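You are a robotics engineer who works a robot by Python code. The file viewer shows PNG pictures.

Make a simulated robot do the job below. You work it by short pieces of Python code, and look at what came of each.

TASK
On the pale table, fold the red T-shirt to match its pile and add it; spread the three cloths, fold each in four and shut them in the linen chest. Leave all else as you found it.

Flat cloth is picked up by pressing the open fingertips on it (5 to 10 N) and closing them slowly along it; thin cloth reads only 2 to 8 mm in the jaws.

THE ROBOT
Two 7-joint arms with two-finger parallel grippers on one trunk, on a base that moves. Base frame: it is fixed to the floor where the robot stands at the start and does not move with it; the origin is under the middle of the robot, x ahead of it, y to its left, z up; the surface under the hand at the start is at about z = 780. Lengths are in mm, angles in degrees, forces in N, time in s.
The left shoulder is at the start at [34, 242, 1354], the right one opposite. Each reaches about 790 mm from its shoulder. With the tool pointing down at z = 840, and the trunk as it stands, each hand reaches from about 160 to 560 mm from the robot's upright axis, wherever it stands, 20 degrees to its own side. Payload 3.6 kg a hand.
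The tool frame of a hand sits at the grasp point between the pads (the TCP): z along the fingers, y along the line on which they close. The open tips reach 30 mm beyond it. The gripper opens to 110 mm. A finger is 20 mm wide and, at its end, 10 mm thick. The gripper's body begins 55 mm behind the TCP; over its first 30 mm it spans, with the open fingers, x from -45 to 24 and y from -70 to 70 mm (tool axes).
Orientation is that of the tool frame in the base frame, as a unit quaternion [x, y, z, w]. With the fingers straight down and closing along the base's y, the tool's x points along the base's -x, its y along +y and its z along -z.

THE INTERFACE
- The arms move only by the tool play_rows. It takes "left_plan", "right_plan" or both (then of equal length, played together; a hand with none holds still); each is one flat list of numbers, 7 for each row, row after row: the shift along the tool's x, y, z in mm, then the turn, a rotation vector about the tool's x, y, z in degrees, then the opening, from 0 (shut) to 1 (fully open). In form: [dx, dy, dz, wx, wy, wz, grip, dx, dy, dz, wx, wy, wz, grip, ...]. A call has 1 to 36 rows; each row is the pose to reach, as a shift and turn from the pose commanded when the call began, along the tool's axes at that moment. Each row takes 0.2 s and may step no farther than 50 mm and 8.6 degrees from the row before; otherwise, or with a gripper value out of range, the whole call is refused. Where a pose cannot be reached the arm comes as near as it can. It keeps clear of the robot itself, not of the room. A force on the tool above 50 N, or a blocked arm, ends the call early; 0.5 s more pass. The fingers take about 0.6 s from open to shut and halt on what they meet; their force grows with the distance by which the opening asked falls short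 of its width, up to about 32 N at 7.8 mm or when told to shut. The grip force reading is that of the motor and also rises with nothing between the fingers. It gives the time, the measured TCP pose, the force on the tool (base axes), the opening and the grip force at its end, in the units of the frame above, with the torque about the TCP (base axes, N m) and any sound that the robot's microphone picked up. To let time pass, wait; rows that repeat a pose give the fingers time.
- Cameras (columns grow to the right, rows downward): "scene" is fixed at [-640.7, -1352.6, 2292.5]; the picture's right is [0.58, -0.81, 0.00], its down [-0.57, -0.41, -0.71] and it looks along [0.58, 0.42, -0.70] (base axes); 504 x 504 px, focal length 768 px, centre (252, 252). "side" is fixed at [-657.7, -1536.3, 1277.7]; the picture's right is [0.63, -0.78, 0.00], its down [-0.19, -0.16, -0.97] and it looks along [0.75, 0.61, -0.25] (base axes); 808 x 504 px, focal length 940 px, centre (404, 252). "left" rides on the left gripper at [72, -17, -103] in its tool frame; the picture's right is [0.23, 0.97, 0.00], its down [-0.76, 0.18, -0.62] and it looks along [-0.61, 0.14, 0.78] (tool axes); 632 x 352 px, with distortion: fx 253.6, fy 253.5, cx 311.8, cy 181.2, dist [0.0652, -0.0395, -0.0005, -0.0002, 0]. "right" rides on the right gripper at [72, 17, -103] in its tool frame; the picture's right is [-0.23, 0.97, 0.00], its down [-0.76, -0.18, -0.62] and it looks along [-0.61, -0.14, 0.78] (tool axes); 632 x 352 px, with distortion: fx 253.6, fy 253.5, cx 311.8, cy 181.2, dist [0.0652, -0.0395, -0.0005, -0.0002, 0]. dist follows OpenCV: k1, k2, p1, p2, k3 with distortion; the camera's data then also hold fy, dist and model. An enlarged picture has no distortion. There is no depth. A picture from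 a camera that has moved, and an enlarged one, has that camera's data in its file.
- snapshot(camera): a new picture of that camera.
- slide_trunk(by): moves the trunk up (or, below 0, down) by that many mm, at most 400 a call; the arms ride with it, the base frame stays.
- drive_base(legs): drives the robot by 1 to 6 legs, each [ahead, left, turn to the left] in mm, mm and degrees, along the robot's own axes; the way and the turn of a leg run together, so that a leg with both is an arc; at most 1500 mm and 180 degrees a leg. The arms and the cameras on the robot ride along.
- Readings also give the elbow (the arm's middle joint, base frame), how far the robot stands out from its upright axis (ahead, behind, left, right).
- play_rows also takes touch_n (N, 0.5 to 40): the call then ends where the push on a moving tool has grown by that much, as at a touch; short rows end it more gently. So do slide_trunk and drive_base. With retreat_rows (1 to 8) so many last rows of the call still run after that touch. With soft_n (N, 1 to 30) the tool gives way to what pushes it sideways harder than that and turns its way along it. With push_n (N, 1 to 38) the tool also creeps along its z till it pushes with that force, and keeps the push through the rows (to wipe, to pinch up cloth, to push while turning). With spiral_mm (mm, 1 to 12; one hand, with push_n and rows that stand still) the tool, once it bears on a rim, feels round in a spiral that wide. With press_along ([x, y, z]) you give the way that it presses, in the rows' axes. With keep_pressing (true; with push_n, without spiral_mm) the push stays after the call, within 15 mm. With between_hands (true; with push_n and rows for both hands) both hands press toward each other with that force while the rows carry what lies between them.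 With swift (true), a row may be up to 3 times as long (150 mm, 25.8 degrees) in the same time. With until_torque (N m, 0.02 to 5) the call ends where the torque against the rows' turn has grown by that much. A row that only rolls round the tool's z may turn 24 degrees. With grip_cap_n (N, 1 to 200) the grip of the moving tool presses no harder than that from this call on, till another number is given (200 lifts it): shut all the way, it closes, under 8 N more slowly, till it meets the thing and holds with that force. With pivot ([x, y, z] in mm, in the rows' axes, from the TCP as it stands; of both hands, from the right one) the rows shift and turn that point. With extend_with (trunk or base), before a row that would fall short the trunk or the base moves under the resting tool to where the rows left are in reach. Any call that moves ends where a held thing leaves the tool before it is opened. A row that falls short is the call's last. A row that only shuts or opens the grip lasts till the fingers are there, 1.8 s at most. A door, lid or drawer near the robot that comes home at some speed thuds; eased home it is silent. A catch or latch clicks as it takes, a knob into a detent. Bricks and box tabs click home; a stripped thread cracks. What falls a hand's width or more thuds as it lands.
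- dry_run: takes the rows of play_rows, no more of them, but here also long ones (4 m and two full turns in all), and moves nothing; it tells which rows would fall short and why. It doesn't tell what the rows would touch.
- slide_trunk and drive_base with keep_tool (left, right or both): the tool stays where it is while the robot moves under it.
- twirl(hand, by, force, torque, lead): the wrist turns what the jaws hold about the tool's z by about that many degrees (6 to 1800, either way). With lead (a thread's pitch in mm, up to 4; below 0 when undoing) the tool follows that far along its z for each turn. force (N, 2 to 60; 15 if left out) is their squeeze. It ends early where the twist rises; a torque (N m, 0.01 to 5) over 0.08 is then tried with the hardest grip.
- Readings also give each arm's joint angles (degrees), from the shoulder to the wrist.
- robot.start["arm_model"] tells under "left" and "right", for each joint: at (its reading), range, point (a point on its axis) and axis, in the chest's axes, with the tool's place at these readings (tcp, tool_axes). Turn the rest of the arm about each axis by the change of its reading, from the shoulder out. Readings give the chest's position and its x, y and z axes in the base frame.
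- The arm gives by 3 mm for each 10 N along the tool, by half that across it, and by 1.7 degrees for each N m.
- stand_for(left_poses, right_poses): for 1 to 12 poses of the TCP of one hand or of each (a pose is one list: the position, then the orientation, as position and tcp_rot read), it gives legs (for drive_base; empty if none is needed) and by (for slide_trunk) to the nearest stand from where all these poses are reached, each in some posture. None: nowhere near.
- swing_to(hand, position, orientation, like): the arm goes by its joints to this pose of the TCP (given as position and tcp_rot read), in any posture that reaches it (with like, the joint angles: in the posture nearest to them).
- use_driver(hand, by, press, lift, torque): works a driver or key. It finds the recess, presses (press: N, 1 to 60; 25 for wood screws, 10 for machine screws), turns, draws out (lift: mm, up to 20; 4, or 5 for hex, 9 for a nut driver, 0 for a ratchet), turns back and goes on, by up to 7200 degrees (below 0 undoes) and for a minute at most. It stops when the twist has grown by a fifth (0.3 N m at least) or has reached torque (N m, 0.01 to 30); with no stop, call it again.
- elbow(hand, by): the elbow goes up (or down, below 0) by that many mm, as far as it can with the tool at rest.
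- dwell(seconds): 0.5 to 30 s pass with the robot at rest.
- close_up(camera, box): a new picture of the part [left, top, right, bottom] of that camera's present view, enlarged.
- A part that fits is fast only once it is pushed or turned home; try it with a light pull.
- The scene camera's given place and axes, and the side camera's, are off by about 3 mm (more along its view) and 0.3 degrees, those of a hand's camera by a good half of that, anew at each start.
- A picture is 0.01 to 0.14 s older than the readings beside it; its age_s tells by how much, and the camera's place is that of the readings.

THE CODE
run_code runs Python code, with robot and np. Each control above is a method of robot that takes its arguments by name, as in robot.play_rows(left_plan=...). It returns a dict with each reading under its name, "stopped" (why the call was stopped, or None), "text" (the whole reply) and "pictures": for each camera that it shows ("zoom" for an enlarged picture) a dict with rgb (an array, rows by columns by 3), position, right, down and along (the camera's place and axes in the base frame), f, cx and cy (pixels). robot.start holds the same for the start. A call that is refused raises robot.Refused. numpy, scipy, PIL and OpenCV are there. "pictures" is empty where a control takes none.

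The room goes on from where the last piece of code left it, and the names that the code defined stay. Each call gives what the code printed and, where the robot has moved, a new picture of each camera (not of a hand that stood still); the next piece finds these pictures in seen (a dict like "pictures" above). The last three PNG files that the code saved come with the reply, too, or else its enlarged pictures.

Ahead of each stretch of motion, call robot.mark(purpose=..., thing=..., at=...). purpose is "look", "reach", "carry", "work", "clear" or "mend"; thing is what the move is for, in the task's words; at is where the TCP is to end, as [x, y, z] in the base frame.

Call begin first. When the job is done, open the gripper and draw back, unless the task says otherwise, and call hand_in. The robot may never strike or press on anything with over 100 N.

Request:
begin()

```text
The code runs in /workdir/runs/start0.
time: 0.0
left_position: [403.5, 89.4, 953.5]
left_tcp_rot: [0.0, 1.0, 0.001, 0.002]
left_wrist_force: [0.0, 0.0, 0.0]
left_moment: [0.0, 0.0, 0.0]
left_finger_gap: 109.9
left_gripper_force: 0.0
left_joint angles: [18.6, -5.7, -22.4, 94.4, 59.0, -145.2, 81.4]
left_elbow: [147.1, 199.9, 1065.1]
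right_position: [437.4, -368.9, 968.0]
right_tcp_rot: [-0.003, 1.0, -0.003, 0.003]
right_wrist_force: [0.0, 0.0, 0.0]
right_moment: [0.0, 0.0, 0.0]
right_finger_gap: 109.9
right_gripper_force: 0.2
right_joint angles: [26.3, -1.6, 25.4, 90.5, 110.6, 144.1, 95.2]
right_elbow: [185.9, -245.0, 1079.9]
trunk travel left (down, up): [-468.0, 295.0]
robot x, y, heading: [-2.6, 1.1, 0.2]
stands out: [480.0, 270.0, 300.0, 440.0]
chest position: [14.7, -0.2, 1354.9]
chest axes: [[0.9992, 0.0, -0.0395], [0.0, 1.0, 0.0001], [0.0395, -0.0001, 0.9992]]
at 0 s; pictures: scene, right, left, side
```

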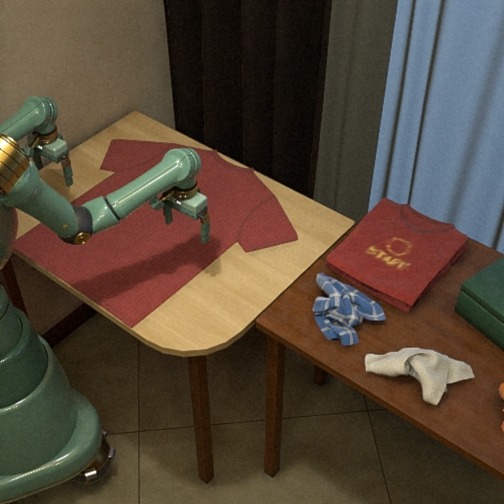

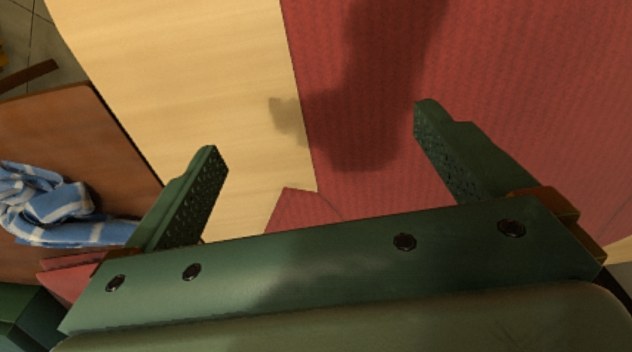

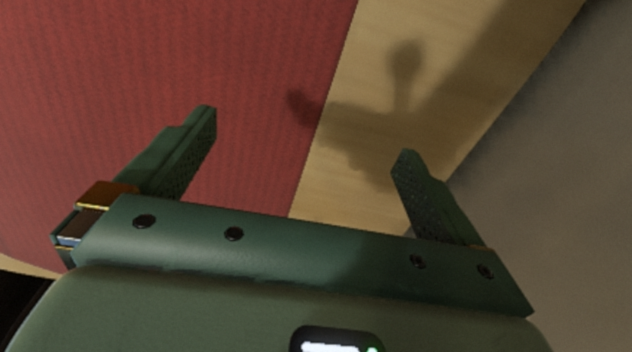

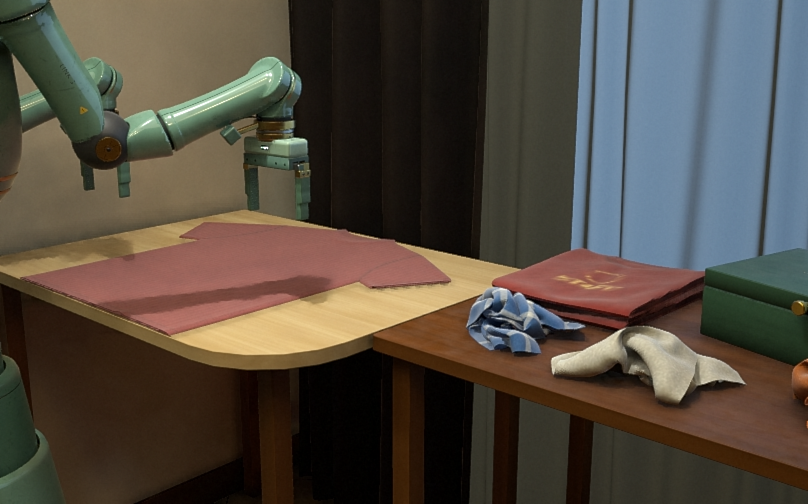

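```python
print(robot.start.keys())
for k,v in robot.start['pictures'].items():
    print(k,{a:(b if a!='rgb' else b.shape) for a,b in v.items()})
print(robot.start['arm_model'])
import PIL.Image as I
r=robot.close_up(camera='scene',box=[0,90,360,380])
print({a:(b if a!='rgb' else b.shape) for a,b in r['pictures']['zoom'].items()})
r=robot.close_up(camera='scene',box=[290,170,504,420])
r=robot.close_up(camera='side',box=[450,200,808,440])
```

```text
dict_keys(['stopped', 'text', 'time', 'left_position', 'left_tcp_rot', 'left_wrist_force', 'left_moment', 'left_finger_gap', 'left_gripper_force', 'left_joint angles', 'left_elbow', 'right_position', 'right_tcp_rot', 'right_wrist_force', 'right_moment', 'right_finger_gap', 'right_gripper_force', 'right_joint angles', 'right_elbow', 'trunk travel left (down, up)', 'robot x, y, heading', 'stands out', 'chest position', 'chest axes', 'pictures', 'arm_model'])
scene {'position': array([ -640.7, -1352.6,  2292.5]), 'right': array([ 0.5834, -0.8122,  0.    ]), 'down': array([-0.5685, -0.4084, -0.7142]), 'along': array([ 0.58  ,  0.4167, -0.7   ]), 'f': 768.5, 'cx': 252.0, 'cy': 252.0, 'age_s': 0.052, 'rgb': (504, 504, 3)}
right {'position': array([ 364.2, -352.1, 1070.9]), 'right': array([ 0.2215,  0.9752, -0.0038]), 'down': array([ 0.759 , -0.17  ,  0.6285]), 'along': array([ 0.6123, -0.142 , -0.7778]), 'f': 253.6, 'cx': 311.8, 'cy': 181.2, 'fy': 253.5, 'dist': array([ 0.0652, -0.0395, -0.0005, -0.0002,  0.    ]), 'model': 'radial', 'age_s': 0.048, 'rgb': (352, 632, 3)}
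left {'position': array([ 331.1,   72.3, 1057. ]), 'right': array([-2.289e-01,  9.735e-01,  5.000e-04]), 'down': array([0.76  , 0.1783, 0.625 ]), 'along': array([ 0.6084,  0.1434, -0.7806]), 'f': 253.6, 'cx': 311.8, 'cy': 181.2, 'fy': 253.5, 'dist': array([ 0.0652, -0.0395, -0.0005, -0.0002,  0.    ]), 'model': 'radial', 'age_s': 0.052, 'rgb': (352, 632, 3)}
side {'position': array([ -657.7, -1536.3,  1277.7]), 'right': array([ 0.6296, -0.7769,  0.    ]), 'down': array([-0.1919, -0.1555, -0.969 ]), 'along': array([ 0.7528,  0.6101, -0.247 ]), 'f': 940.5, 'cx': 404.0, 'cy': 252.0, 'age_s': 0.031, 'rgb': (504, 808, 3)}
{'left': {'at': [18.56, -5.71, -22.38, 94.37, 58.97, -145.24, 81.41], 'range': [[-66.0, 170.0], [-23.0, 147.0], [-147.0, 147.0], [2.0, 144.0], [-164.0, 164.0], [-164.0, 164.0], [-172.0, 172.0]], 'point': [[19.5, 173.8, 0.2], [19.5, 241.8, 0.2], [49.2, 232.5, -88.1], [143.6, 199.7, -284.4], [231.9, 161.8, -274.1], [396.0, 89.4, -195.5], [398.3, 89.4, -250.4]], 'axis': [[0.0, -1.0, 0.0001], [0.9479, 0.0, 0.3186], [-0.317, 0.0996, 0.9432], [-0.3903, -0.9201, -0.034], [-0.8377, 0.3702, -0.4015], [-0.8766, -0.1305, 0.4631], [-0.0426, -0.0012, 0.9991]], 'slides': [False, False, False, False, False, False, False], 'tcp': [404.1, 89.6, -385.3], 'tool_axes': [[-0.9991, -0.0007, -0.0426], [-0.0007, 1.0, 0.0012], [0.0426, 0.0012, -0.9991]]}, 'right': {'at': [26.33, -1.63, 25.37, 90.46, 110.55, 144.1, 95.23], 'range': [[-66.0, 170.0], [-23.0, 147.0], [-147.0, 147.0], [2.0, 144.0], [-164.0, 164.0], [-164.0, 164.0], [-172.0, 172.0]], 'point': [[19.5, -173.6, 0.3], [19.5, -241.6, 0.3], [61.0, -238.9, -83.6], [181.7, -245.2, -267.8], [269.6, -284.0, -257.2], [428.5, -367.9, -179.4], [431.1, -368.1, -234.4]], 'axis': [[0.0, -1.0, 0.0001], [-0.8961, 0.0, -0.4438], [0.4436, 0.0284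, -0.8958], [-0.3725, -0.9032, -0.2131], [0.8115, -0.4284, 0.3973], [0.8842, 0.0806, -0.4602], [0.0462, -0.005, -0.9989]], 'slides': [False, False, False, False, False, False, False], 'tcp': [437.3, -368.8, -369.2], 'tool_axes': [[-0.9989, -0.0048, -0.0462], [-0.0045, 1.0, -0.0052], [0.0462, -0.005, -0.9989]]}}
{'position': array([ -640.7, -1352.6,  2292.5]), 'right': array([ 0.5834, -0.8122,  0.    ]), 'down': array([-0.5685, -0.4084, -0.7142]), 'along': array([ 0.58  ,  0.4167, -0.7   ]), 'f': 1075.9, 'cx': 352.8, 'cy': 275.8, 'age_s': 0.052, 'rgb': (504, 504, 3)}
at 0 s; pictures: 002_zoom.png, 003_zoom.png, 004_zoom.png
```

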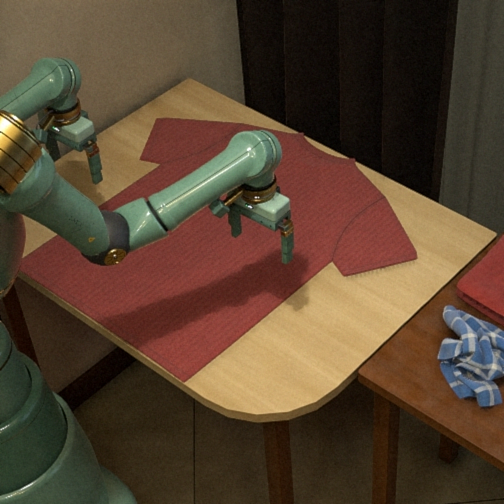

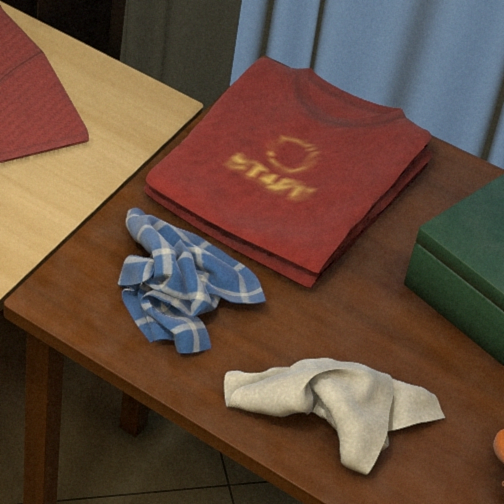

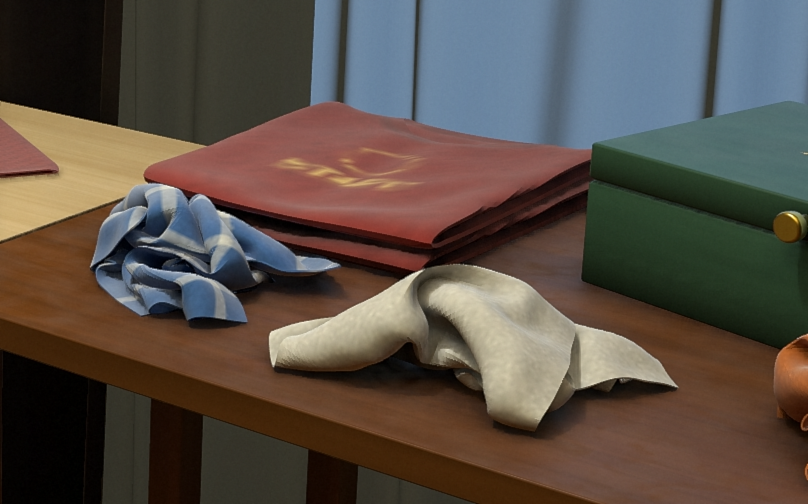

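```python
import cv2, PIL.Image as I
from scipy.spatial.transform import Rotation as Rot
np.set_printoptions(precision=1,suppress=True,linewidth=160)
def ray(p,u,v):
    if 'dist' in p and p.get('dist') is not None and np.any(p['dist']):
        K=np.array([[p['f'],0,p['cx']],[0,p.get('fy',p['f']),p['cy']],[0,0,1.]])
        x,y=cv2.undistortPoints(np.array([[[u,v]]],float),K,np.array(p['dist'],float))[0,0]
    else:
        x=(u-p['cx'])/p['f']; y=(v-p['cy'])/p['f']
    return p['along']+x*p['right']+y*p['down']
def onz(p,u,v,z=780):
    d=ray(p,u,v); return p['position']+d*(z-p['position'][2])/d[2]
def proj(p,P):
    P=np.asarray(P,float); d=P-p['position']
    Z=d@p['along']; x=d@p['right']/Z; y=d@p['down']/Z
    bad=Z<=0
    if 'dist' in p and p.get('dist') is not None:
        k1,k2,p1,p2,k3=p['dist']; r2=x*x+y*y
        bad=bad|(r2>2.6)
        s=1+k1*r2+k2*r2*r2
        x,y=x*s+2*p1*x*y+p2*(r2+2*x*x), y*s+p1*(r2+2*y*y)+2*p2*x*y
    u=p['cx']+p['f']*x; v=p['cy']+p.get('fy',p['f'])*y
    u=np.where(bad,-1e4,u); v=np.where(bad,-1e4,v)
    return np.stack([u,v],-1)
def tri(*obs):
    A=np.zeros((3,3));b=np.zeros(3)
    for p,u,v in obs:
        d=ray(p,u,v);d/=np.linalg.norm(d);M=np.eye(3)-np.outer(d,d);A+=M;b+=M@p['position']
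    X=np.linalg.solve(A,b)
    res=[np.linalg.norm(np.cross(X-p['position'],ray(p,u,v)/np.linalg.norm(ray(p,u,v)))) for p,u,v in obs]
    return X,np.round(res,1)
def ortho(p,x0,x1,y0,y1,z=780,s=1.0,name=None,grid=50,gain=1.0):
    # picture: up=+x, left=+y
    xs=np.arange(x1,x0,-1/s); ys=np.arange(y1,y0,-1/s)
    X,Y=np.meshgrid(xs,ys,indexing='ij')
    uv=proj(p,np.stack([X,Y,np.full_like(X,z)],-1)).astype(np.float32)
    im=cv2.remap(np.ascontiguousarray(p['rgb']),uv[...,0]-0.5,uv[...,1]-0.5,cv2.INTER_CUBIC)
    im=np.clip(im*float(gain),0,255).astype(np.uint8)
    raw=im.copy()
    if grid:
        ov=im.copy()
        for x in range(int(np.ceil(x0/grid))*grid,int(x1)+1,grid):
            r=int(round((x1-x)*s)); cv2.line(ov,(0,r),(im.shape[1],r),(255,255,255),1)
        for y in range(int(np.ceil(y0/grid))*grid,int(y1)+1,grid):
            c=int(round((y1-y)*s)); cv2.line(ov,(c,0),(c,im.shape[0]),(255,255,255),1)
        im=cv2.addWeighted(ov,0.25,im,0.75,0)
        for x in range(int(np.ceil(x0/grid))*grid,int(x1)+1,grid):
            r=int(round((x1-x)*s)); cv2.putText(im,str(x),(2,r-2),cv2.FONT_HERSHEY_SIMPLEX,0.38,(0,255,255),1)
        st=grid if grid*s>=42 else 2*grid
        for y in range(int(np.ceil(y0/st))*st,int(y1)+1,st):
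            c=int(round((y1-y)*s)); cv2.putText(im,str(y),(c+1,11),cv2.FONT_HERSHEY_SIMPLEX,0.38,(0,255,255),1)
    if name: I.fromarray(im).save(name)
    return im
def zoom(cam,box): return robot.close_up(camera=cam,box=box)['pictures']['zoom']
S0=robot.start['pictures']
z1=zoom('scene',[0,90,360,380])
ortho(z1,100,1050,-750,350,s=0.9,name='a.png')
ortho(S0['scene'],100,1150,-1500,-500,s=0.9,name='b.png')
ortho(S0['side'],100,1150,-1500,350,s=0.6,name='c.png')
sc,sd=S0['scene'],S0['side']
print(tri((sc,135,111),(sd,246,209)))
print(tri((sc,133,326),(sd,168,335)))
print(tri((sc,297,239),(sd,451,281)))
print(tri((sc,256,321),(sd,373,335)))
print(tri((sc,411,305),(sd,627,321)))
```

```text
(array([934.8, 277.3, 786. ]), array([1.4, 1.4]))
(array([ 207.6, -361.8,  783.3]), array([6.2, 6.2]))
(array([ 726.1, -528.9,  785.4]), array([0.2, 0.2]))
(array([ 410.4, -608.8,  781.5]), array([1.1, 1.1]))
(array([ 677.4, -913.2,  799.5]), array([0.1, 0.1]))
at 0 s; pictures: a.png, b.png, c.png
```

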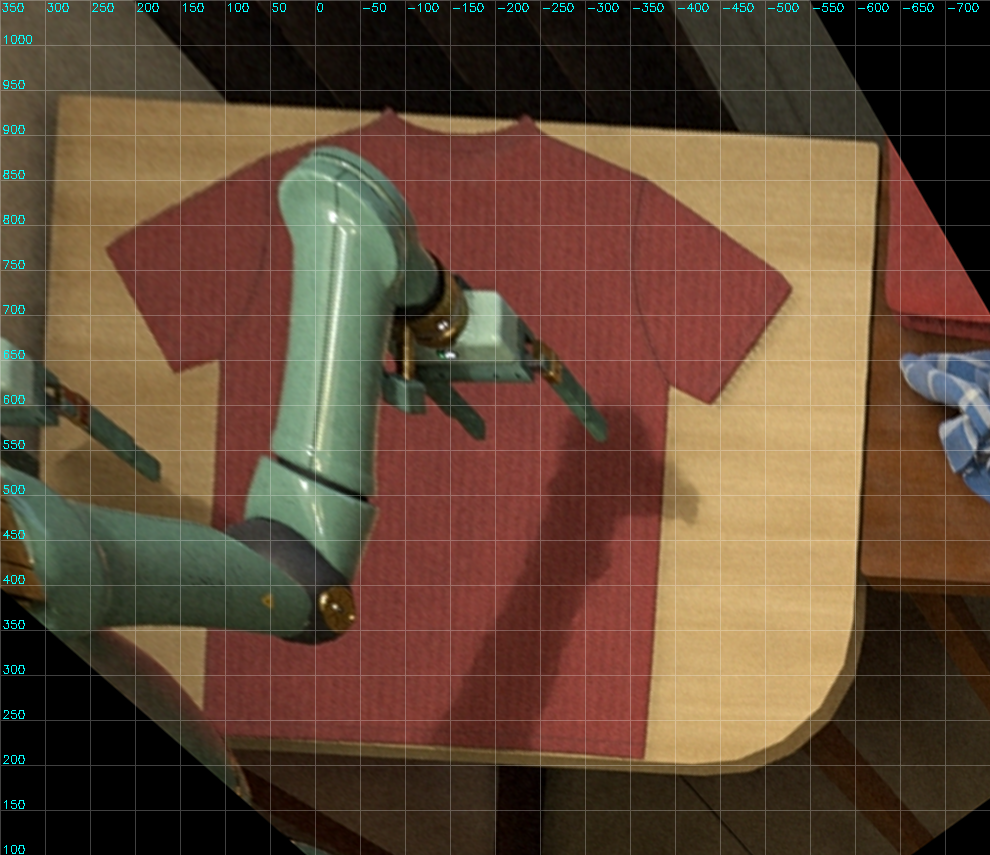

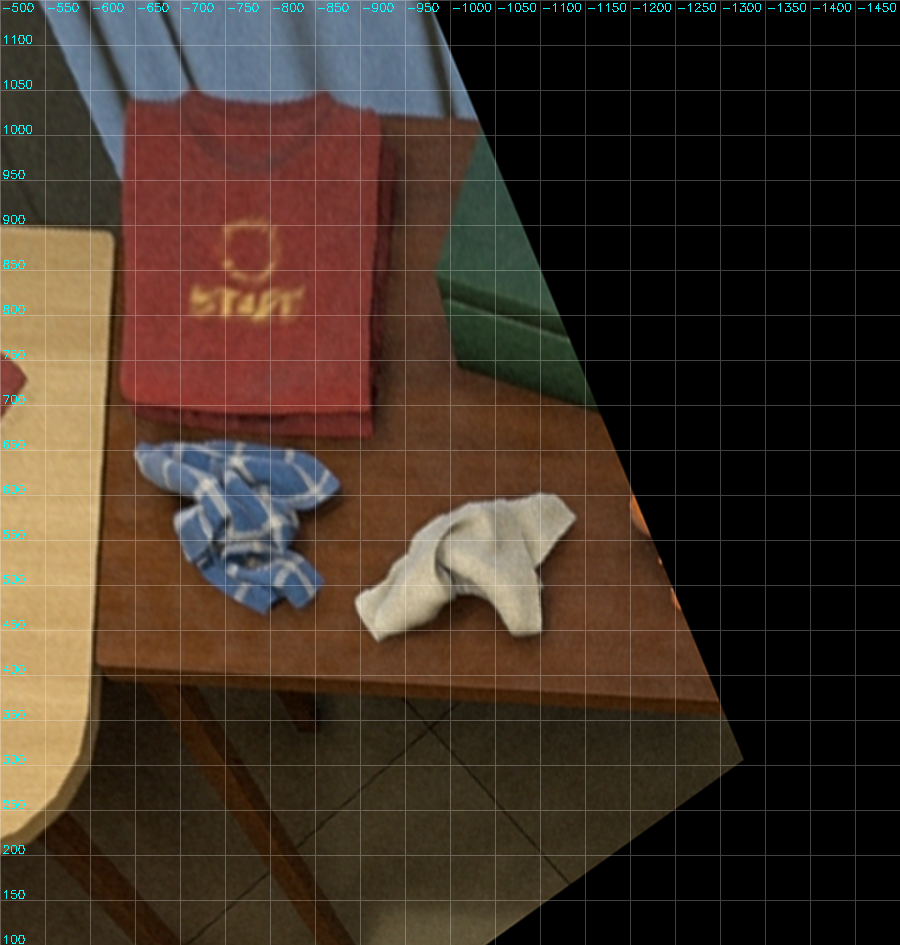

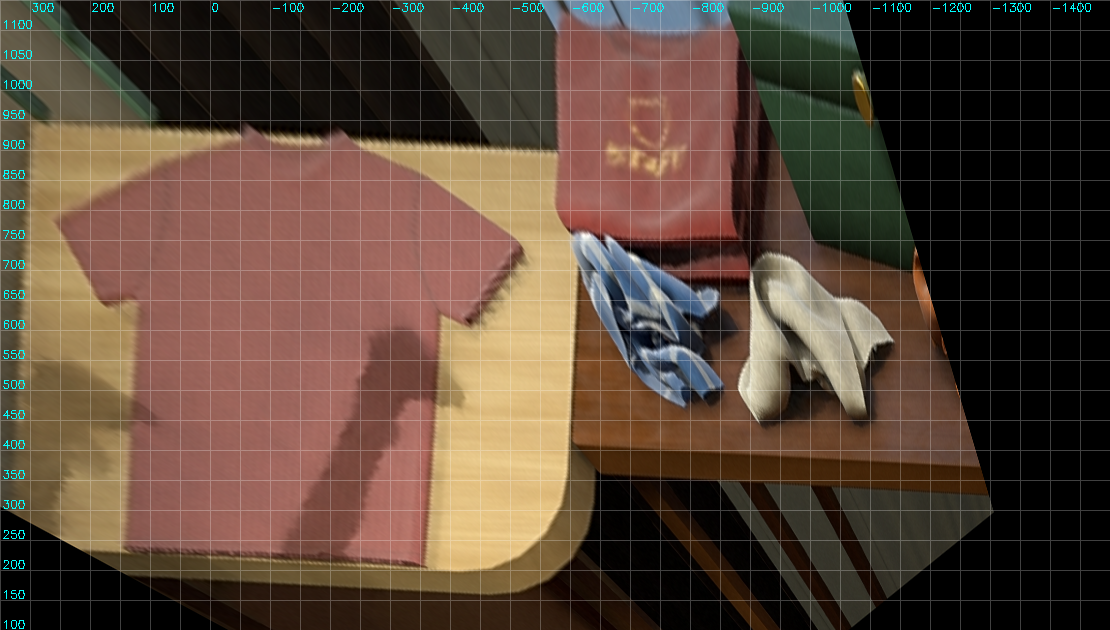

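```python
def Rdown(yaw=0,tilt=0,tdir=0):
    # fingers down, closing along y turned by yaw; then fingers lean by tilt so that tips point toward azimuth tdir
    R=Rot.from_euler('z',yaw,degrees=True)*Rot.from_quat([0,1,0,0])
    ax=np.array([np.sin(np.radians(tdir)),-np.cos(np.radians(tdir)),0])
    return Rot.from_rotvec(ax*np.radians(tilt))*R
print(Rdown(0,30,0).as_matrix())
def pose(p,R): return list(map(float,p))+list(map(float,R.as_quat()))
for x in [500,600,700,800,900,1000]:
    for t in [0,30,60]:
        try:
            r=robot.stand_for(right_poses=[pose([x,-250,810],Rdown(0,t))])
            print(x,t,r['text'][:300].replace('\n',' | '))
        except Exception as e: print(x,t,'E',e)
```

```text
[[-0.9  0.   0.5]
 [ 0.   1.   0. ]
 [-0.5  0.  -0.9]]
500 0 legs: [] | by: -200.0
500 30 legs: [] | by: -100.0
500 60 legs: [] | by: -100.0
600 0 legs: [] | by: -300.0
600 30 legs: [] | by: -200.0
600 60 legs: [] | by: -200.0
700 0 legs: [[75.0, 0.0, 0.0], [0.0, 0.0, 30.0]] | by: -200.0
700 30 legs: [[75.0, 0.0, 0.0]] | by: -200.0
700 60 legs: [] | by: -300.0
800 0 legs: [[75.0, -150.0, 0.0], [0.0, 0.0, 60.0]] | by: -200.0
800 30 legs: [[75.0, 0.0, 0.0], [0.0, 0.0, 30.0]] | by: -200.0
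800 60 legs: [] | by: -400.0
900 0 legs: None | by: None
900 30 legs: [[75.0, -150.0, 0.0], [0.0, 0.0, 60.0]] | by: -200.0
900 60 legs: [[75.0, -150.0, 0.0], [0.0, 0.0, 60.0]] | by: -200.0
1000 0 legs: None | by: None
1000 30 legs: None | by: None
1000 60 legs: [[75.0, -150.0, 0.0], [0.0, 0.0, 60.0]] | by: -200.0
at 0 s; pictures: scene, side
```

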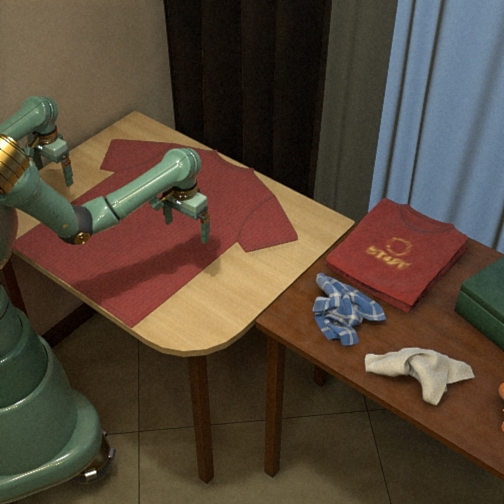

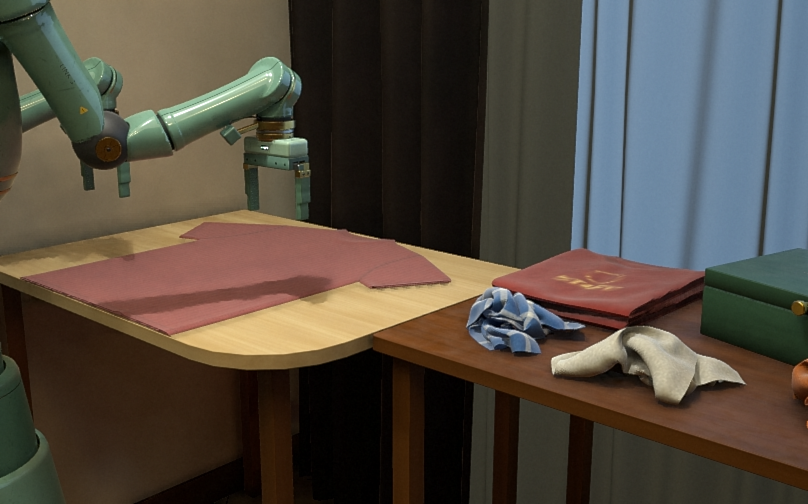

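```python
from scipy.optimize import least_squares
AM=robot.start['arm_model']
def fk_c(hand,q):
    m=AM[hand]; R=np.eye(3); t=np.zeros(3); pts=[]
    for i in range(7):
        p=np.array(m['point'][i]); a=np.array(m['axis'][i]); a=a/np.linalg.norm(a)
        pts.append(R@p+t)
        Ri=Rot.from_rotvec(a*np.radians(q[i]-m['at'][i])).as_matrix()
        t=R@(p-Ri@p)+t; R=R@Ri
    return R@np.array(m['tcp'])+t, R@np.array(m['tool_axes']).T, np.array(pts)
CA=np.array(robot.start['chest axes']).T; CP=np.array(robot.start['chest position'])
p,R,pts=fk_c('right',robot.start['right_joint angles']); print(CA@p+CP,(CA@R).round(2), CA@pts[3]+CP)
def chest(st):
    x,y,h,dz=st; Rz=Rot.from_euler('z',h,degrees=True).as_matrix()
    return np.array([x,y,0])+Rz@np.array([17.3,0,1354.9+dz]), Rz@CA
def ik(hand,P,R,st,q0=None,n=6):
    c,A=chest(st); Pc=A.T@(np.array(P)-c); Rc=A.T@R.as_matrix()
    rg=np.array(AM[hand]['range']); best=None; rng=np.random.default_rng(0)
    for k in range(n):
        s=np.array(q0 if q0 is not None else AM[hand]['at'],float) if k==0 else rng.uniform(rg[:,0],rg[:,1])*0.7+0.3*rg.mean(1)
        s=np.clip(s,rg[:,0]+2.1,rg[:,1]-2.1)
        def f(q):
            p,Rm,_=fk_c(hand,q)
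            return np.r_[p-Pc,Rot.from_matrix(Rm@Rc.T).as_rotvec()*200,(q-s)*0.01]
        o=least_squares(f,s,bounds=(rg[:,0]+2,rg[:,1]-2),max_nfev=40)
        e=np.linalg.norm(o.fun[:6])
        if best is None or e<best[0]: best=(e,o.x)
        if e<1: break
    el=A@fk_c(hand,best[1])[2][3]+c
    return round(best[0],1),best[1],el
for n,(u,v) in dict(legRF=(206,482),darkleg=(273,474),darkleg2=(320,383),base1=(45,346),base2=(97,314),wheel=(95,470)).items():
    print(n,onz(sc,u,v,0))
print('legRF',tri((sc,199,375),(sd,275,400)))
print('base rim',onz(sc,103,432,130),onz(sc,0,487,130),onz(sc,60,470,130))
print('wall/curtain', [tri((sc,176,130),(sd,293,210))])
za=zoom('scene',[0,220,200,420]); zb=zoom('side',[0,180,300,400]); zc=zoom('scene',[80,100,320,340])
```

```text
[ 436.9 -369.3  968.7] [[-1. -0.  0.]
 [-0.  1. -0.]
 [-0. -0. -1.]] [ 185.5 -245.6 1080. ]
legRF [ 300.  -491.8    0. ]
darkleg [ 451.3 -653.1    0. ]
darkleg2 [ 851.  -584.8    0. ]
base1 [388.  352.2   0. ]
base2 [619.5 304.3   0. ]
wheel [ 120.1 -167.     0. ]
legRF (array([ 228.7, -567.5,  719.4]), array([3., 3.]))
base rim [ 191.4 -159.5  130. ] [-134.8  -38.4  130. ] [  13.3 -145.6  130. ]
wall/curtain [(array([895.9,  61.4, 818.2]), array([3.4, 3.4]))]
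at 0 s; pictures: 025_zoom.png, 026_zoom.png, 027_zoom.png
```

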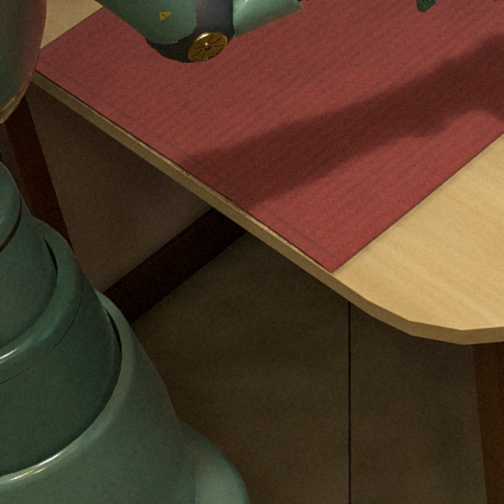

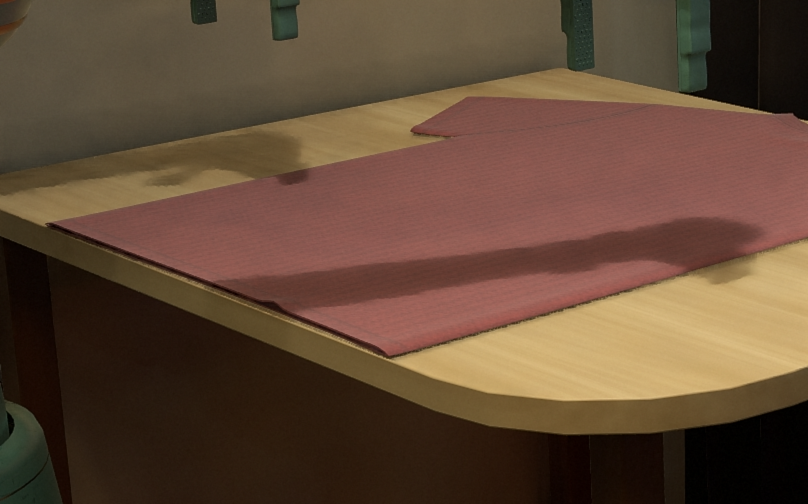

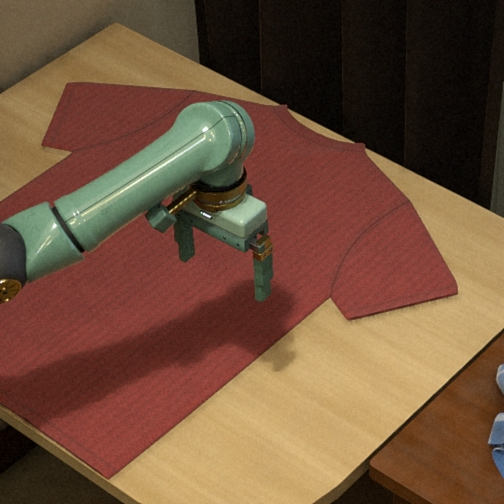

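```python
Z=784
pts=dict(hemL=onz(za,35,70,Z),hemR=onz(za,333,271,Z),pitR=onz(zc,331,298,Z),slvR_lo=onz(zc,348,319,Z),slvR_tip=onz(zc,457,293,Z),shR=onz(zc,409,202,Z),neckR=onz(zc,363,144,Z),neckL=onz(zc,286,105,Z),shL=onz(zc,196,91,Z),slvL_tip=onz(zc,68,83,Z),slvL_lo=onz(zc,42,145,Z),pitL=onz(zc,72,151,Z))
for k,v in pts.items(): print(k,v)
print(tri((za,35,70),(zb,49,224)),tri((za,333,271),(zb,390,353)),tri((zc,68,83),(zb,469,97)),tri((zc,42,145),(zb,411,130)))
print('right cam',onz(S0['right'],318,192,Z),onz(S0['right'],284,187,Z),onz(S0['right'],280,0,Z))
print('left cam',onz(S0['left'],357,1,Z),onz(S0['left'],288,216,Z),'table edge',onz(S0['left'],585,0,780),onz(S0['left'],447,182,780))
zp=zoom('scene',[320,185,475,320]); zq=zoom('side',[485,220,715,350])
```

```text
hemL [231.3 100.6 784. ]
hemR [ 207.6 -367.1  784. ]
pitR [ 618.6 -397.5  784. ]
slvR_lo [ 599.2 -440.1  784. ]
slvR_tip [ 726.4 -530.6  784. ]
shR [ 845.5 -369.7  784. ]
neckR [ 916.  -237.5  784. ]
neckL [925.3 -84.5 784. ]
shL [872.   51.6 784. ]
slvL_tip [770.9 228.3 784. ]
slvL_lo [633.1 152.3 784. ]
pitL [648.7 105.9 784. ]
(array([219.2,  94. , 793.5]), array([7., 7.])) (array([ 203.8, -367.2,  786.3]), array([2.8, 2.8])) (array([762.8, 226.6, 787.9]), array([4.9, 4.9])) (array([625.6, 149.1, 789. ]), array([3.6, 3.6]))
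right cam [ 612.5 -400.   784. ] [ 591.8 -447.1  784. ] [ 377.3 -385.8  784. ]
left cam [340.3 114.8 784. ] [619.4 102.4 784. ] table edge [290.  313.1 780. ] [505.7 305.6 780. ]
at 0 s; pictures: 028_zoom.png, 029_zoom.png
```

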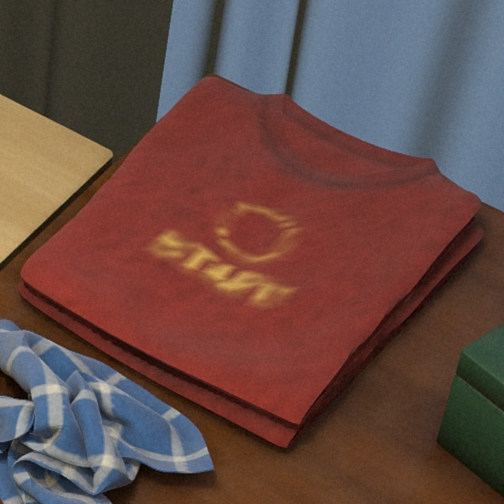

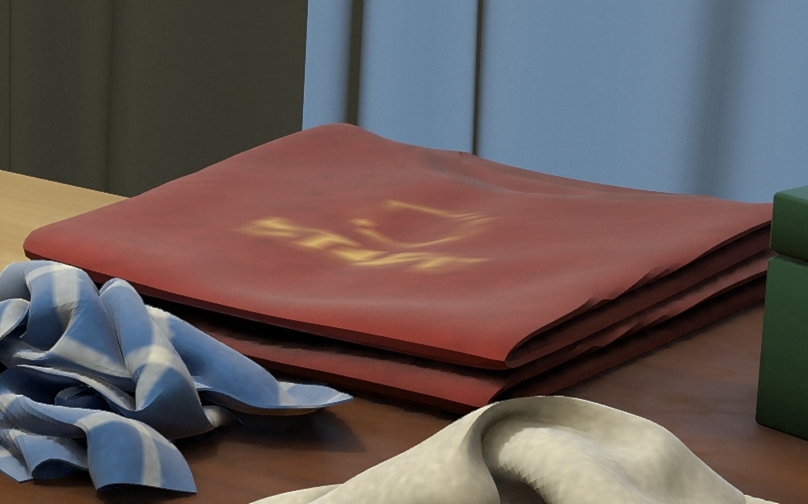

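```python
for n,a,b in [('nearR',(301,423),(506,362)),('nearL',(20,277),(23,246)),('farL',(212,75),(340,124)),('neckL',(286,94),(463,152)),('lowNearR',(289,444),(478,408))]:
    print(n,tri((zp,*a),(zq,*b)))
print('farR',onz(zp,483,200,822),'neckR',onz(zp,431,158,822))
HM=np.array([216.,-133.]); ang=np.radians(-2.6)
U=np.array([np.cos(ang),np.sin(ang)]); W=np.array([-U[1],U[0]])
def uw(p): d=np.array(p[:2])-HM; return np.array([d@U,d@W])
def xy(u,w): return HM+u*U+w*W
for k,v in pts.items(): print(k,uw(v))
```

```text
nearR (array([ 669.5, -919.9,  810.8]), array([0.1, 0.1]))
nearL (array([ 674.4, -655.4,  815.8]), array([0.3, 0.3]))
farL (array([ 995.2, -659.7,  817. ]), array([1.8, 1.8]))
neckL (array([1025.3, -721.7,  804.4]), array([1.1, 1.1]))
lowNearR (array([ 660.5, -914.5,  790.3]), array([2.5, 2.5]))
farR [ 980.5 -932.   822. ] neckR [1003.7 -872.7  822. ]
hemL [  4.6 234.1]
hemR [   2.2 -234.2]
pitR [ 414.2 -246. ]
slvR_lo [ 396.8 -289.4]
slvR_tip [ 527.9 -374. ]
shR [ 639.6 -207.9]
neckR [704.1 -72.6]
neckL [706.4  80.6]
shL [646.9 214.2]
slvL_tip [537.9 386.1]
slvL_lo [403.7 304. ]
pitL [421.4 258.3]
at 0 s; pictures: none, as the robot has not moved
```

```python
ang=np.radians(-2.2); U=np.array([np.cos(ang),np.sin(ang)]); W=np.array([-U[1],U[0]])
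for k,v in pts.items(): print(k,uw(v),end='; ')
print()
def P3(u,w,z): return np.r_[xy(u,w),z]
def tiltw(R,deg): # lean the tips toward +w by deg
    return Rot.from_rotvec(np.r_[U,0]*np.radians(deg))*R
print(tiltw(Rdown(),20).as_matrix()[:,2].round(2))
A0=-2.2
far=[(P3(522,-340,812),Rdown(A0,0)),(P3(522,-136,970),tiltw(Rdown(A0,0),-10)),(P3(522,48,825),tiltw(Rdown(A0,0),-20))]
near=[(P3(22,-208,812),Rdown(A0)),(P3(22,-136,870),tiltw(Rdown(A0),-10)),(P3(22,-84,820),tiltw(Rdown(A0),-20))]
r=robot.stand_for(left_poses=[pose(*a) for a in near],right_poses=[pose(*a) for a in far]); print(r['text'])
for st in [(50,-150,40,-200),(50,-100,45,-200),(50,-150,50,-200),(50,-200,50,-200),(50,-150,45,-150)]:
    print(st)
    for h,L in (('right',far),('left',near)):
        for P,R in L: print('  ',h,*ik(h,P,R,st,n=3))
```

```text
hemL [  6.3 234. ]; hemR [   0.6 -234.2]; pitR [ 412.5 -248.8]; slvR_lo [ 394.7 -292.1]; slvR_tip [ 525.3 -377.7]; shR [ 638.2 -212.4]; neckR [703.5 -77.6]; neckL [706.9  75.7]; shL [648.4 209.6]; slvL_tip [540.6 382.3]; slvL_lo [405.8 301.1]; pitL [423.2 255.3]; 
[ 0.   0.3 -0.9]
legs: None
by: None
(50, -150, 40, -200)
   right 0.0 [ 32.9  34.4  57.2  61.7 120.7 133.5 107.1] [ 465.5 -373.4  953.1]
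   right 0.0 [ 66.4   5.5  52.6  78.   54.7 152.   89.8] [ 485.9 -168.5 1035.8]
   right 0.0 [ 64.1   6.9  20.5  28.7 105.  122.1 163. ] [ 482.4 -164.8 1033. ]
   left 71.4 [  -6.7  -21.   -90.    95.5   35.9 -127.8   89. ] [-21.4 -75.7 877. ]
   left 33.7 [  30.5  -21.   -90.   106.5   88.5 -135.5  120.2] [114.   37.9 907. ]
   left 0.0 [  -4.8  -21.   -67.   105.5   66.1 -150.5   88.6] [ -7.  -60.8 873.4]
(50, -100, 45, -200)
   right 0.0 [ 25.9  43.4  69.3  54.9 125.  128.4 104.3] [ 478.1 -344.8  968.1]
   right 0.0 [ 65.2  13.8  60.2  83.4  54.8 148.9  81.5] [ 508.7 -123.2 1032.5]
   right 0.0 [ 48.4  13.   22.3  56.3  97.6 141.3 140.2] [ 471.3 -135.1  965.2]
   left 91.6 [ -26.4  -21.   -90.    90.5    6.3 -110.5   68. ] [-91.9 -96.5 907.9]
   left 65.0 [   1.1  -21.   -90.   105.8   58.4 -136.5   98. ] [ -0.6  -5.2 873.6]
   left 4.5 [  22.7  -21.   -90.    97.6   77.7 -123.2  100.1] [ 72.8  68.2 891.3]
(50, -150, 50, -200)
   right 0.0 [ 20.1  39.   73.2  65.8 120.7 137.3 101.1] [ 475.2 -358.2  942.9]
   right 0.0 [ 65.9  12.5  62.6  87.1  52.2 147.9  83.2] [ 505.9 -126.9 1033.7]
   right 0.0 [ 48.8  14.3  23.   55.1  97.1 142.8 142.9] [ 477.9 -153.1  967.9]
   left 67.1 [ -23.   -21.   -90.    93.2   15.5 -122.1   69.2] [ -82.  -147.4  900.3]
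   left 45.7 [  13.1  -21.   -90.   107.7   79.5 -145.4  108.8] [ 29.  -15.1 878.6]
   left 0.0 [   1.4  -21.   -74.7  101.5   74.1 -148.9   90. ] [ -3.4 -52.2 873.1]
(50, -200, 50, -200)
   right 0.0 [ 21.6  33.7  67.7  72.9 116.8 143.6 101.7] [ 467.4 -382.9  927.4]
   right 0.0 [ 66.7   7.8  59.8  85.6  50.7 149.4  88.5] [ 491.5 -154.2 1035.6]
   right 0.0 [ 56.9  12.   21.9  41.4 101.6 133.2 156.1] [ 485.5 -174.2 1001.4]
   left 48.3 [  -9.5  -21.   -90.    96.9   39.5 -138.    84.2] [ -41.9 -149.6  879.5]
   left 20.3 [  32.3  -21.   -90.   107.8   97.6 -142.4  118. ] [ 85.3   2.1 911.4]
   left 0.0 [  -0.6  -19.1  -66.1  106.6   82.7 -162.    92.1] [-15.6 -99.9 868. ]
(50, -150, 45, -150)
   right 0.0 [ 26.7  35.4  67.8  56.9 127.9 120.9 112.6] [ 467.1 -361.1  991.5]
   right 0.0 [ 55.8  10.6  54.   82.2  63.6 152.8  90.7] [ 483.1 -172.6 1038.7]
   right 0.0 [ 56.5  10.4  24.9  33.  108.3 117.1 165.4] [ 481.1 -157.5 1048.1]
   left 60.7 [ -10.6  -21.   -90.    86.7   26.2 -117.2   78.1] [-40.7 -95.3 930.5]
   left 23.8 [  15.   -21.   -90.    99.3   72.6 -136.3  104.3] [ 47.1  -7.5 930.5]
   left 0.0 [  -2.5  -17.7  -69.7   97.7   56.7 -132.4   73.7] [-19.6 -48.2 915.5]
at 0 s; pictures: scene, side
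```

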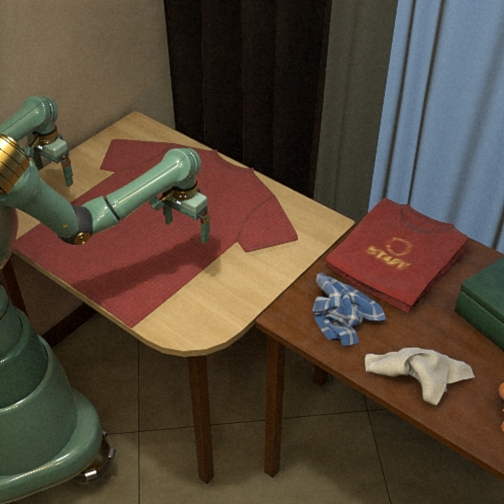

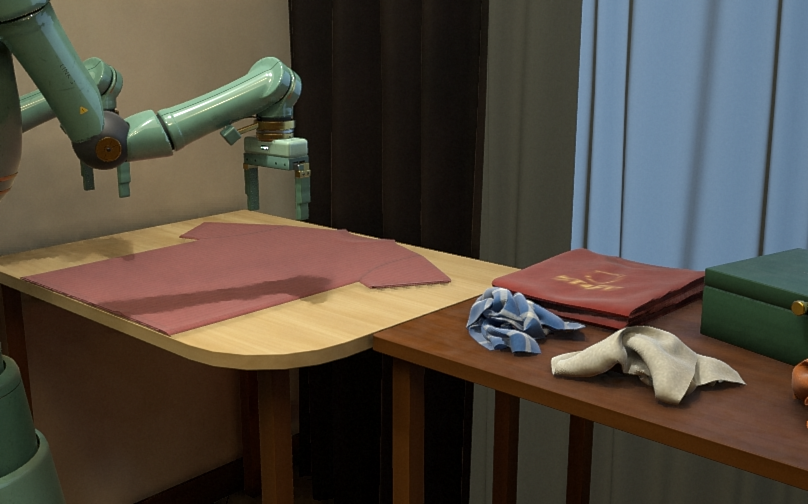

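```python
def rodr(a,t):
    K=np.array([[0,-a[2],a[1]],[a[2],0,-a[0]],[-a[1],a[0],0]]); return np.eye(3)+np.sin(t)*K+(1-np.cos(t))*K@K
MD={h:dict(p=np.array(AM[h]['point']),a=np.array(AM[h]['axis'])/np.linalg.norm(AM[h]['axis'],axis=1)[:,None],at=np.array(AM[h]['at']),rg=np.array(AM[h]['range']),tcp=np.array(AM[h]['tcp']),T=np.array(AM[h]['tool_axes']).T) for h in ('left','right')}
def fkj(h,q):
    m=MD[h]; R=np.eye(3); t=np.zeros(3); P=np.zeros((7,3)); A=np.zeros((7,3)); d=np.radians(q-m['at'])
    for i in range(7):
        p=m['p'][i]; P[i]=R@p+t; A[i]=R@m['a'][i]; Ri=rodr(m['a'][i],d[i]); t=R@(p-Ri@p)+t; R=R@Ri
    x=R@m['tcp']+t
    return x,R@m['T'],P,A
def ik(h,P,R,st,q0=None,n=4,marg=4):
    c,A=chest(st); Pc=A.T@(np.array(P)-c); Rc=A.T@R.as_matrix(); m=MD[h]; lo=m['rg'][:,0]+marg; hi=m['rg'][:,1]-marg
    best=None; rng=np.random.default_rng(1)
    for k in range(n):
        q=np.array(q0 if q0 is not None else m['at'],float)
        if k>0: q=q+rng.normal(size=7)*np.array([20,25,40,20,60,20,90])
        q=np.clip(q,lo,hi)
        for it in range(40):
            x,Rm,Pp,Aa=fkj(h,q); e=np.r_[Pc-x,200*Rot.from_matrix(Rc@Rm.T).as_rotvec()]
            en=np.linalg.norm(e)
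            if en<0.5: break
            J=np.vstack([np.cross(Aa,x-Pp).T,200*Aa.T]); act=np.ones(7,bool)
            for _ in range(3):
                Ja=J*act; dq=np.degrees(Ja.T@np.linalg.solve(Ja@Ja.T+(10+0.3*en)**2*np.eye(6),e))
                bad=((q>=hi)&(dq>0))|((q<=lo)&(dq<0))
                if not (bad&act).any(): break
                act&=~bad
            q=np.clip(q+dq*min(1,20/max(1e-9,abs(dq).max())),lo,hi)
        if best is None or en<best[0]: best=(en,q.copy(),A@Pp[3]+c)
        if en<1: break
    return round(float(best[0]),1),best[1],best[2]
import itertools,time
for un in (25,50):
  for yaw in (0,180):
    near=[(P3(un,-208,812),Rdown(A0+yaw)),(P3(un,-136,870),tiltw(Rdown(A0+yaw),0)),(P3(un,-84,820),tiltw(Rdown(A0+yaw),-15))]
    r=robot.stand_for(left_poses=[pose(*a) for a in near]); print(un,yaw,'near only',r['text'].replace('\n',' '))
    for tl in (0,20,35):
        far=[(P3(522,-340,812),Rdown(A0,tl)),(P3(522,-136,970),tiltw(Rdown(A0,tl),0)),(P3(522,48,825),tiltw(Rdown(A0,tl),-10))]
        r=robot.stand_for(left_poses=[pose(*a) for a in near],right_poses=[pose(*a) for a in far]); print(un,yaw,tl,r['text'].replace('\n',' '))
```

```text
25 0 near only legs: [[0.0, -225.0, 0.0]] by: -100.0
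25 0 0 legs: None by: None
25 0 20 legs: None by: None
25 0 35 legs: None by: None
25 180 near only legs: [[0.0, -225.0, 0.0]] by: -100.0
25 180 0 legs: None by: None
25 180 20 legs: None by: None
25 180 35 legs: None by: None
50 0 near only legs: [[0.0, -225.0, 0.0]] by: -100.0
50 0 0 legs: None by: None
50 0 20 legs: None by: None
50 0 35 legs: None by: None
50 180 near only legs: [[0.0, -225.0, 0.0]] by: -100.0
50 180 0 legs: None by: None
50 180 20 legs: None by: None
50 180 35 legs: None by: None
at 0 s; pictures: scene, side
```

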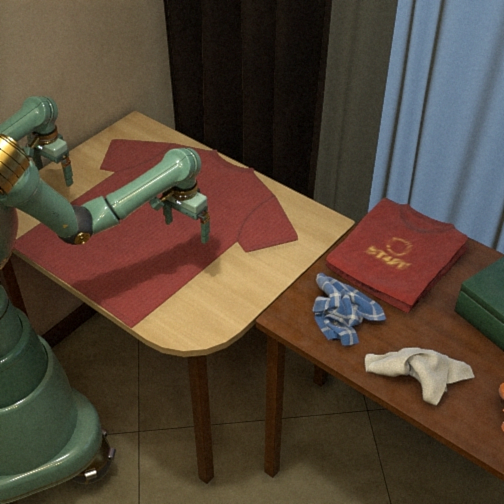

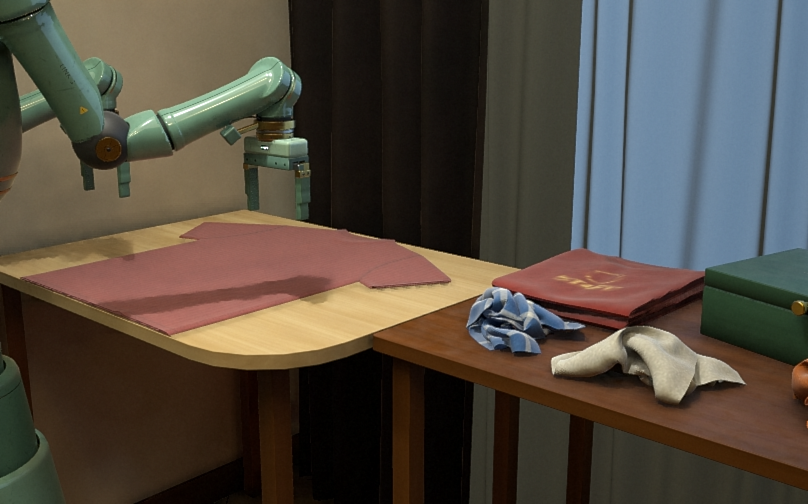

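```python
LAST=dict(robot.start)
def upd(r):
    for k,v in r.items():
        if k not in('pictures','text'): LAST[k]=v
    return r
def cur(h): return np.array(LAST[h+'_position'],float),Rot.from_quat(LAST[h+'_tcp_rot'])
def stance():
    x,y,h=LAST['robot x, y, heading']; return (x,y,h,LAST['chest position'][2]-1354.9)
def rows_of(h,L,base=None):
    p0,R0=base if base else cur(h); out=[]
    for P,R,g in L:
        out+=list(R0.inv().apply(np.array(P,float)-p0))+list(np.degrees((R0.inv()*R).as_rotvec()))+[float(np.clip(g,0,1))]
    return [float(v) for v in out]
def emul(st,P,R):
    s=stance(); Rz=Rot.from_euler('z',s[2]-st[2],degrees=True)
    return Rz.apply(np.array(P)-[st[0],st[1],st[3]])+[s[0],s[1],s[3]], Rz*R
def dry(st,left=None,right=None):
    kw={}
    for h,L in (('left',left),('right',right)):
        if L: kw[h+'_plan']=rows_of(h,[(*(emul(st,a[0],a[1]) if st else (a[0],a[1])),a[2] if len(a)>2 else 0.4) for a in L])
    try: return robot.dry_run(**kw)['text']
    except robot.Refused as e: return 'REFUSED '+str(e)
near=[(P3(25,-208,900),Rdown(A0)),(P3(25,-208,812),Rdown(A0)),(P3(25,-136,870),tiltw(Rdown(A0),0)),(P3(25,-84,820),tiltw(Rdown(A0),-15))]
far=[(P3(522,-340,900),Rdown(A0,20)),(P3(522,-340,812),Rdown(A0,20)),(P3(522,-136,970),tiltw(Rdown(A0,20),0)),(P3(522,48,825),tiltw(Rdown(A0,20),-10))]
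for st in [(30,-280,45,-200),(30,-300,60,-200),(30,-330,60,-150),(30,-280,30,-200)]:
    print(st,dry(st,near,far))
```

```text
(30, -280, 45, -200) left hand would fall short: row 1, 2, 3, 4 (row 1: the arm would meet the robot's body; short by 229.0 mm and 25.0 degrees; the last pose is in reach with the trunk moved by 100.0 mm; with extend_with the robot looks for a place from which the rows are in reach)
right hand would fall short: row 4 (row 4: joint 7 at its end (1 is at the shoulder); short by 24.0 mm and 1.0 degrees; another posture of the arm reaches the last pose; with extend_with the robot looks for a place from which the rows are in reach)
(30, -300, 60, -200) left hand would fall short: row 1, 2, 3, 4 (row 1: the arm would meet the robot's body; short by 264.0 mm and 35.0 degrees; the last pose is in reach with the trunk moved by 50.0 mm; with extend_with the robot looks for a place from which the rows are in reach)
(30, -330, 60, -150) left hand would fall short: row 1, 2, 3, 4 (row 1: the arm would meet the robot's body; short by 213.0 mm and 31.0 degrees; another posture of the arm reaches the last pose; with extend_with the robot looks for a place from which the rows are in reach)
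right hand would fall short: row 4 (row 4: joint 7 at its end (1 is at the shoulder); short by 28.0 mm and 1.0 degrees; another posture of the arm reaches the last pose; with extend_with the robot looks for a place from which the rows are in reach)
(30, -280, 30, -200) left hand would fall short: row 1, 2, 3, 4 (row 1: the arm would meet the robot's body; short by 178.0 mm and 15.0 degrees; the last pose is in reach with the trunk moved by 100.0 mm; with extend_with the robot looks for a place from which the rows are in reach)
right hand would fall short: row 4 (row 4: joint 7 at its end (1 is at the shoulder); short by 94.0 mm and 4.0 degrees; the last pose is in reach with the trunk moved by -150.0 mm; with extend_with the robot looks for a place from which the rows are in reach)
at 0 s; pictures: scene, side
```

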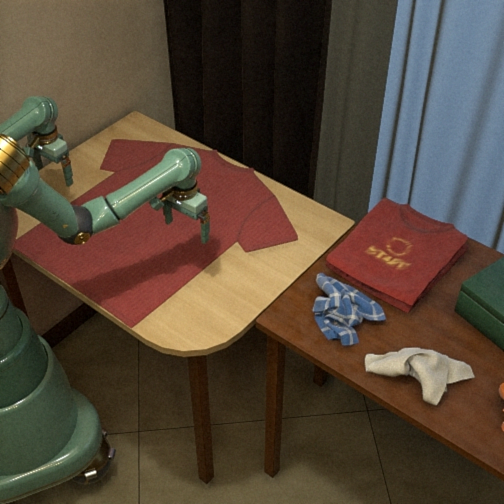

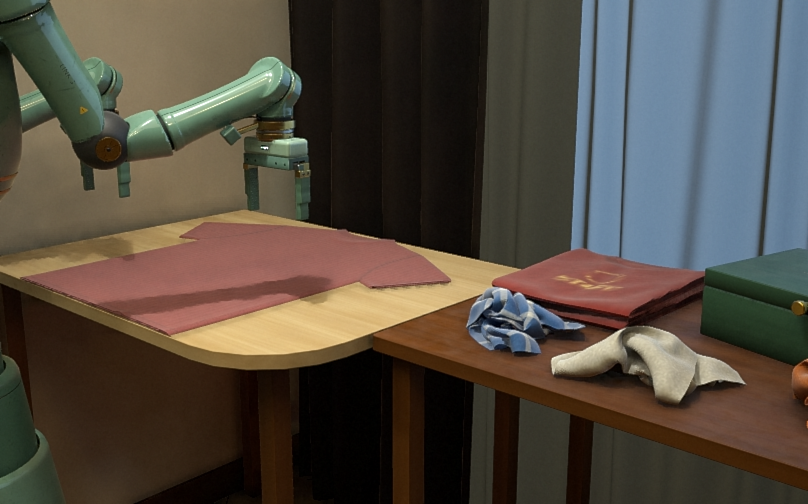

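```python
t0=time.time()
def code(t):
    if 'fall short' not in t: return 'O'
    if 'another posture' in t: return 'p'
    return '.'
for dz,yaw in ((-100,-45),(-200,-45),(-150,0)):
    print('dz',dz,'yaw',yaw,' y from 400 to -250')
    for x in range(450,49,-50):
        s=''
        for y in range(400,-251,-50):
            s+=code(dry((0,0,0,dz),left=[([max(x,350),y,850],Rdown(yaw)),([x,y,815],Rdown(yaw))]))+' '
        print('%4d'%x,s)
        if time.time()-t0>100: break
print(time.time()-t0)
```

```text
dz -100 yaw -45  y from 400 to -250
 450 O O O O O O O O O O O . . . 
 400 O O O O O O O O O O O O . . 
 350 O O O O O O O O O O O O . . 
 300 O O O O O O O O O O O O . . 
 250 O O O O O O O O O O O O . . 
 200 O O O O O O O O O O O O . . 
 150 O O O O O O . . . . . . . . 
 100 O O O O O . . . . . . . . . 
  50 O O O O O . . . . . . . . . 
dz -200 yaw -45  y from 400 to -250
 450 O O O O O O O O O O O O . . 
 400 O O O O O O O O O O O O . . 
 350 O O O O O O O O O O O O . . 
 300 O O O O O O O O O O O O . . 
 250 O O O O O O O O O O O . . . 
 200 O O . . . . O . . . . . . . 
 150 O . . . . . . . . . . . . . 
 100 . . . . . . . . . . . . . . 
  50 . . . . . . . . . . . . . . 
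dz -150 yaw 0  y from 400 to -250
 450 O O O O O O O O O O O . . . 
 400 O O O O O O O O O O O O . . 
101.49001383781433
at 0 s; pictures: scene, side
```

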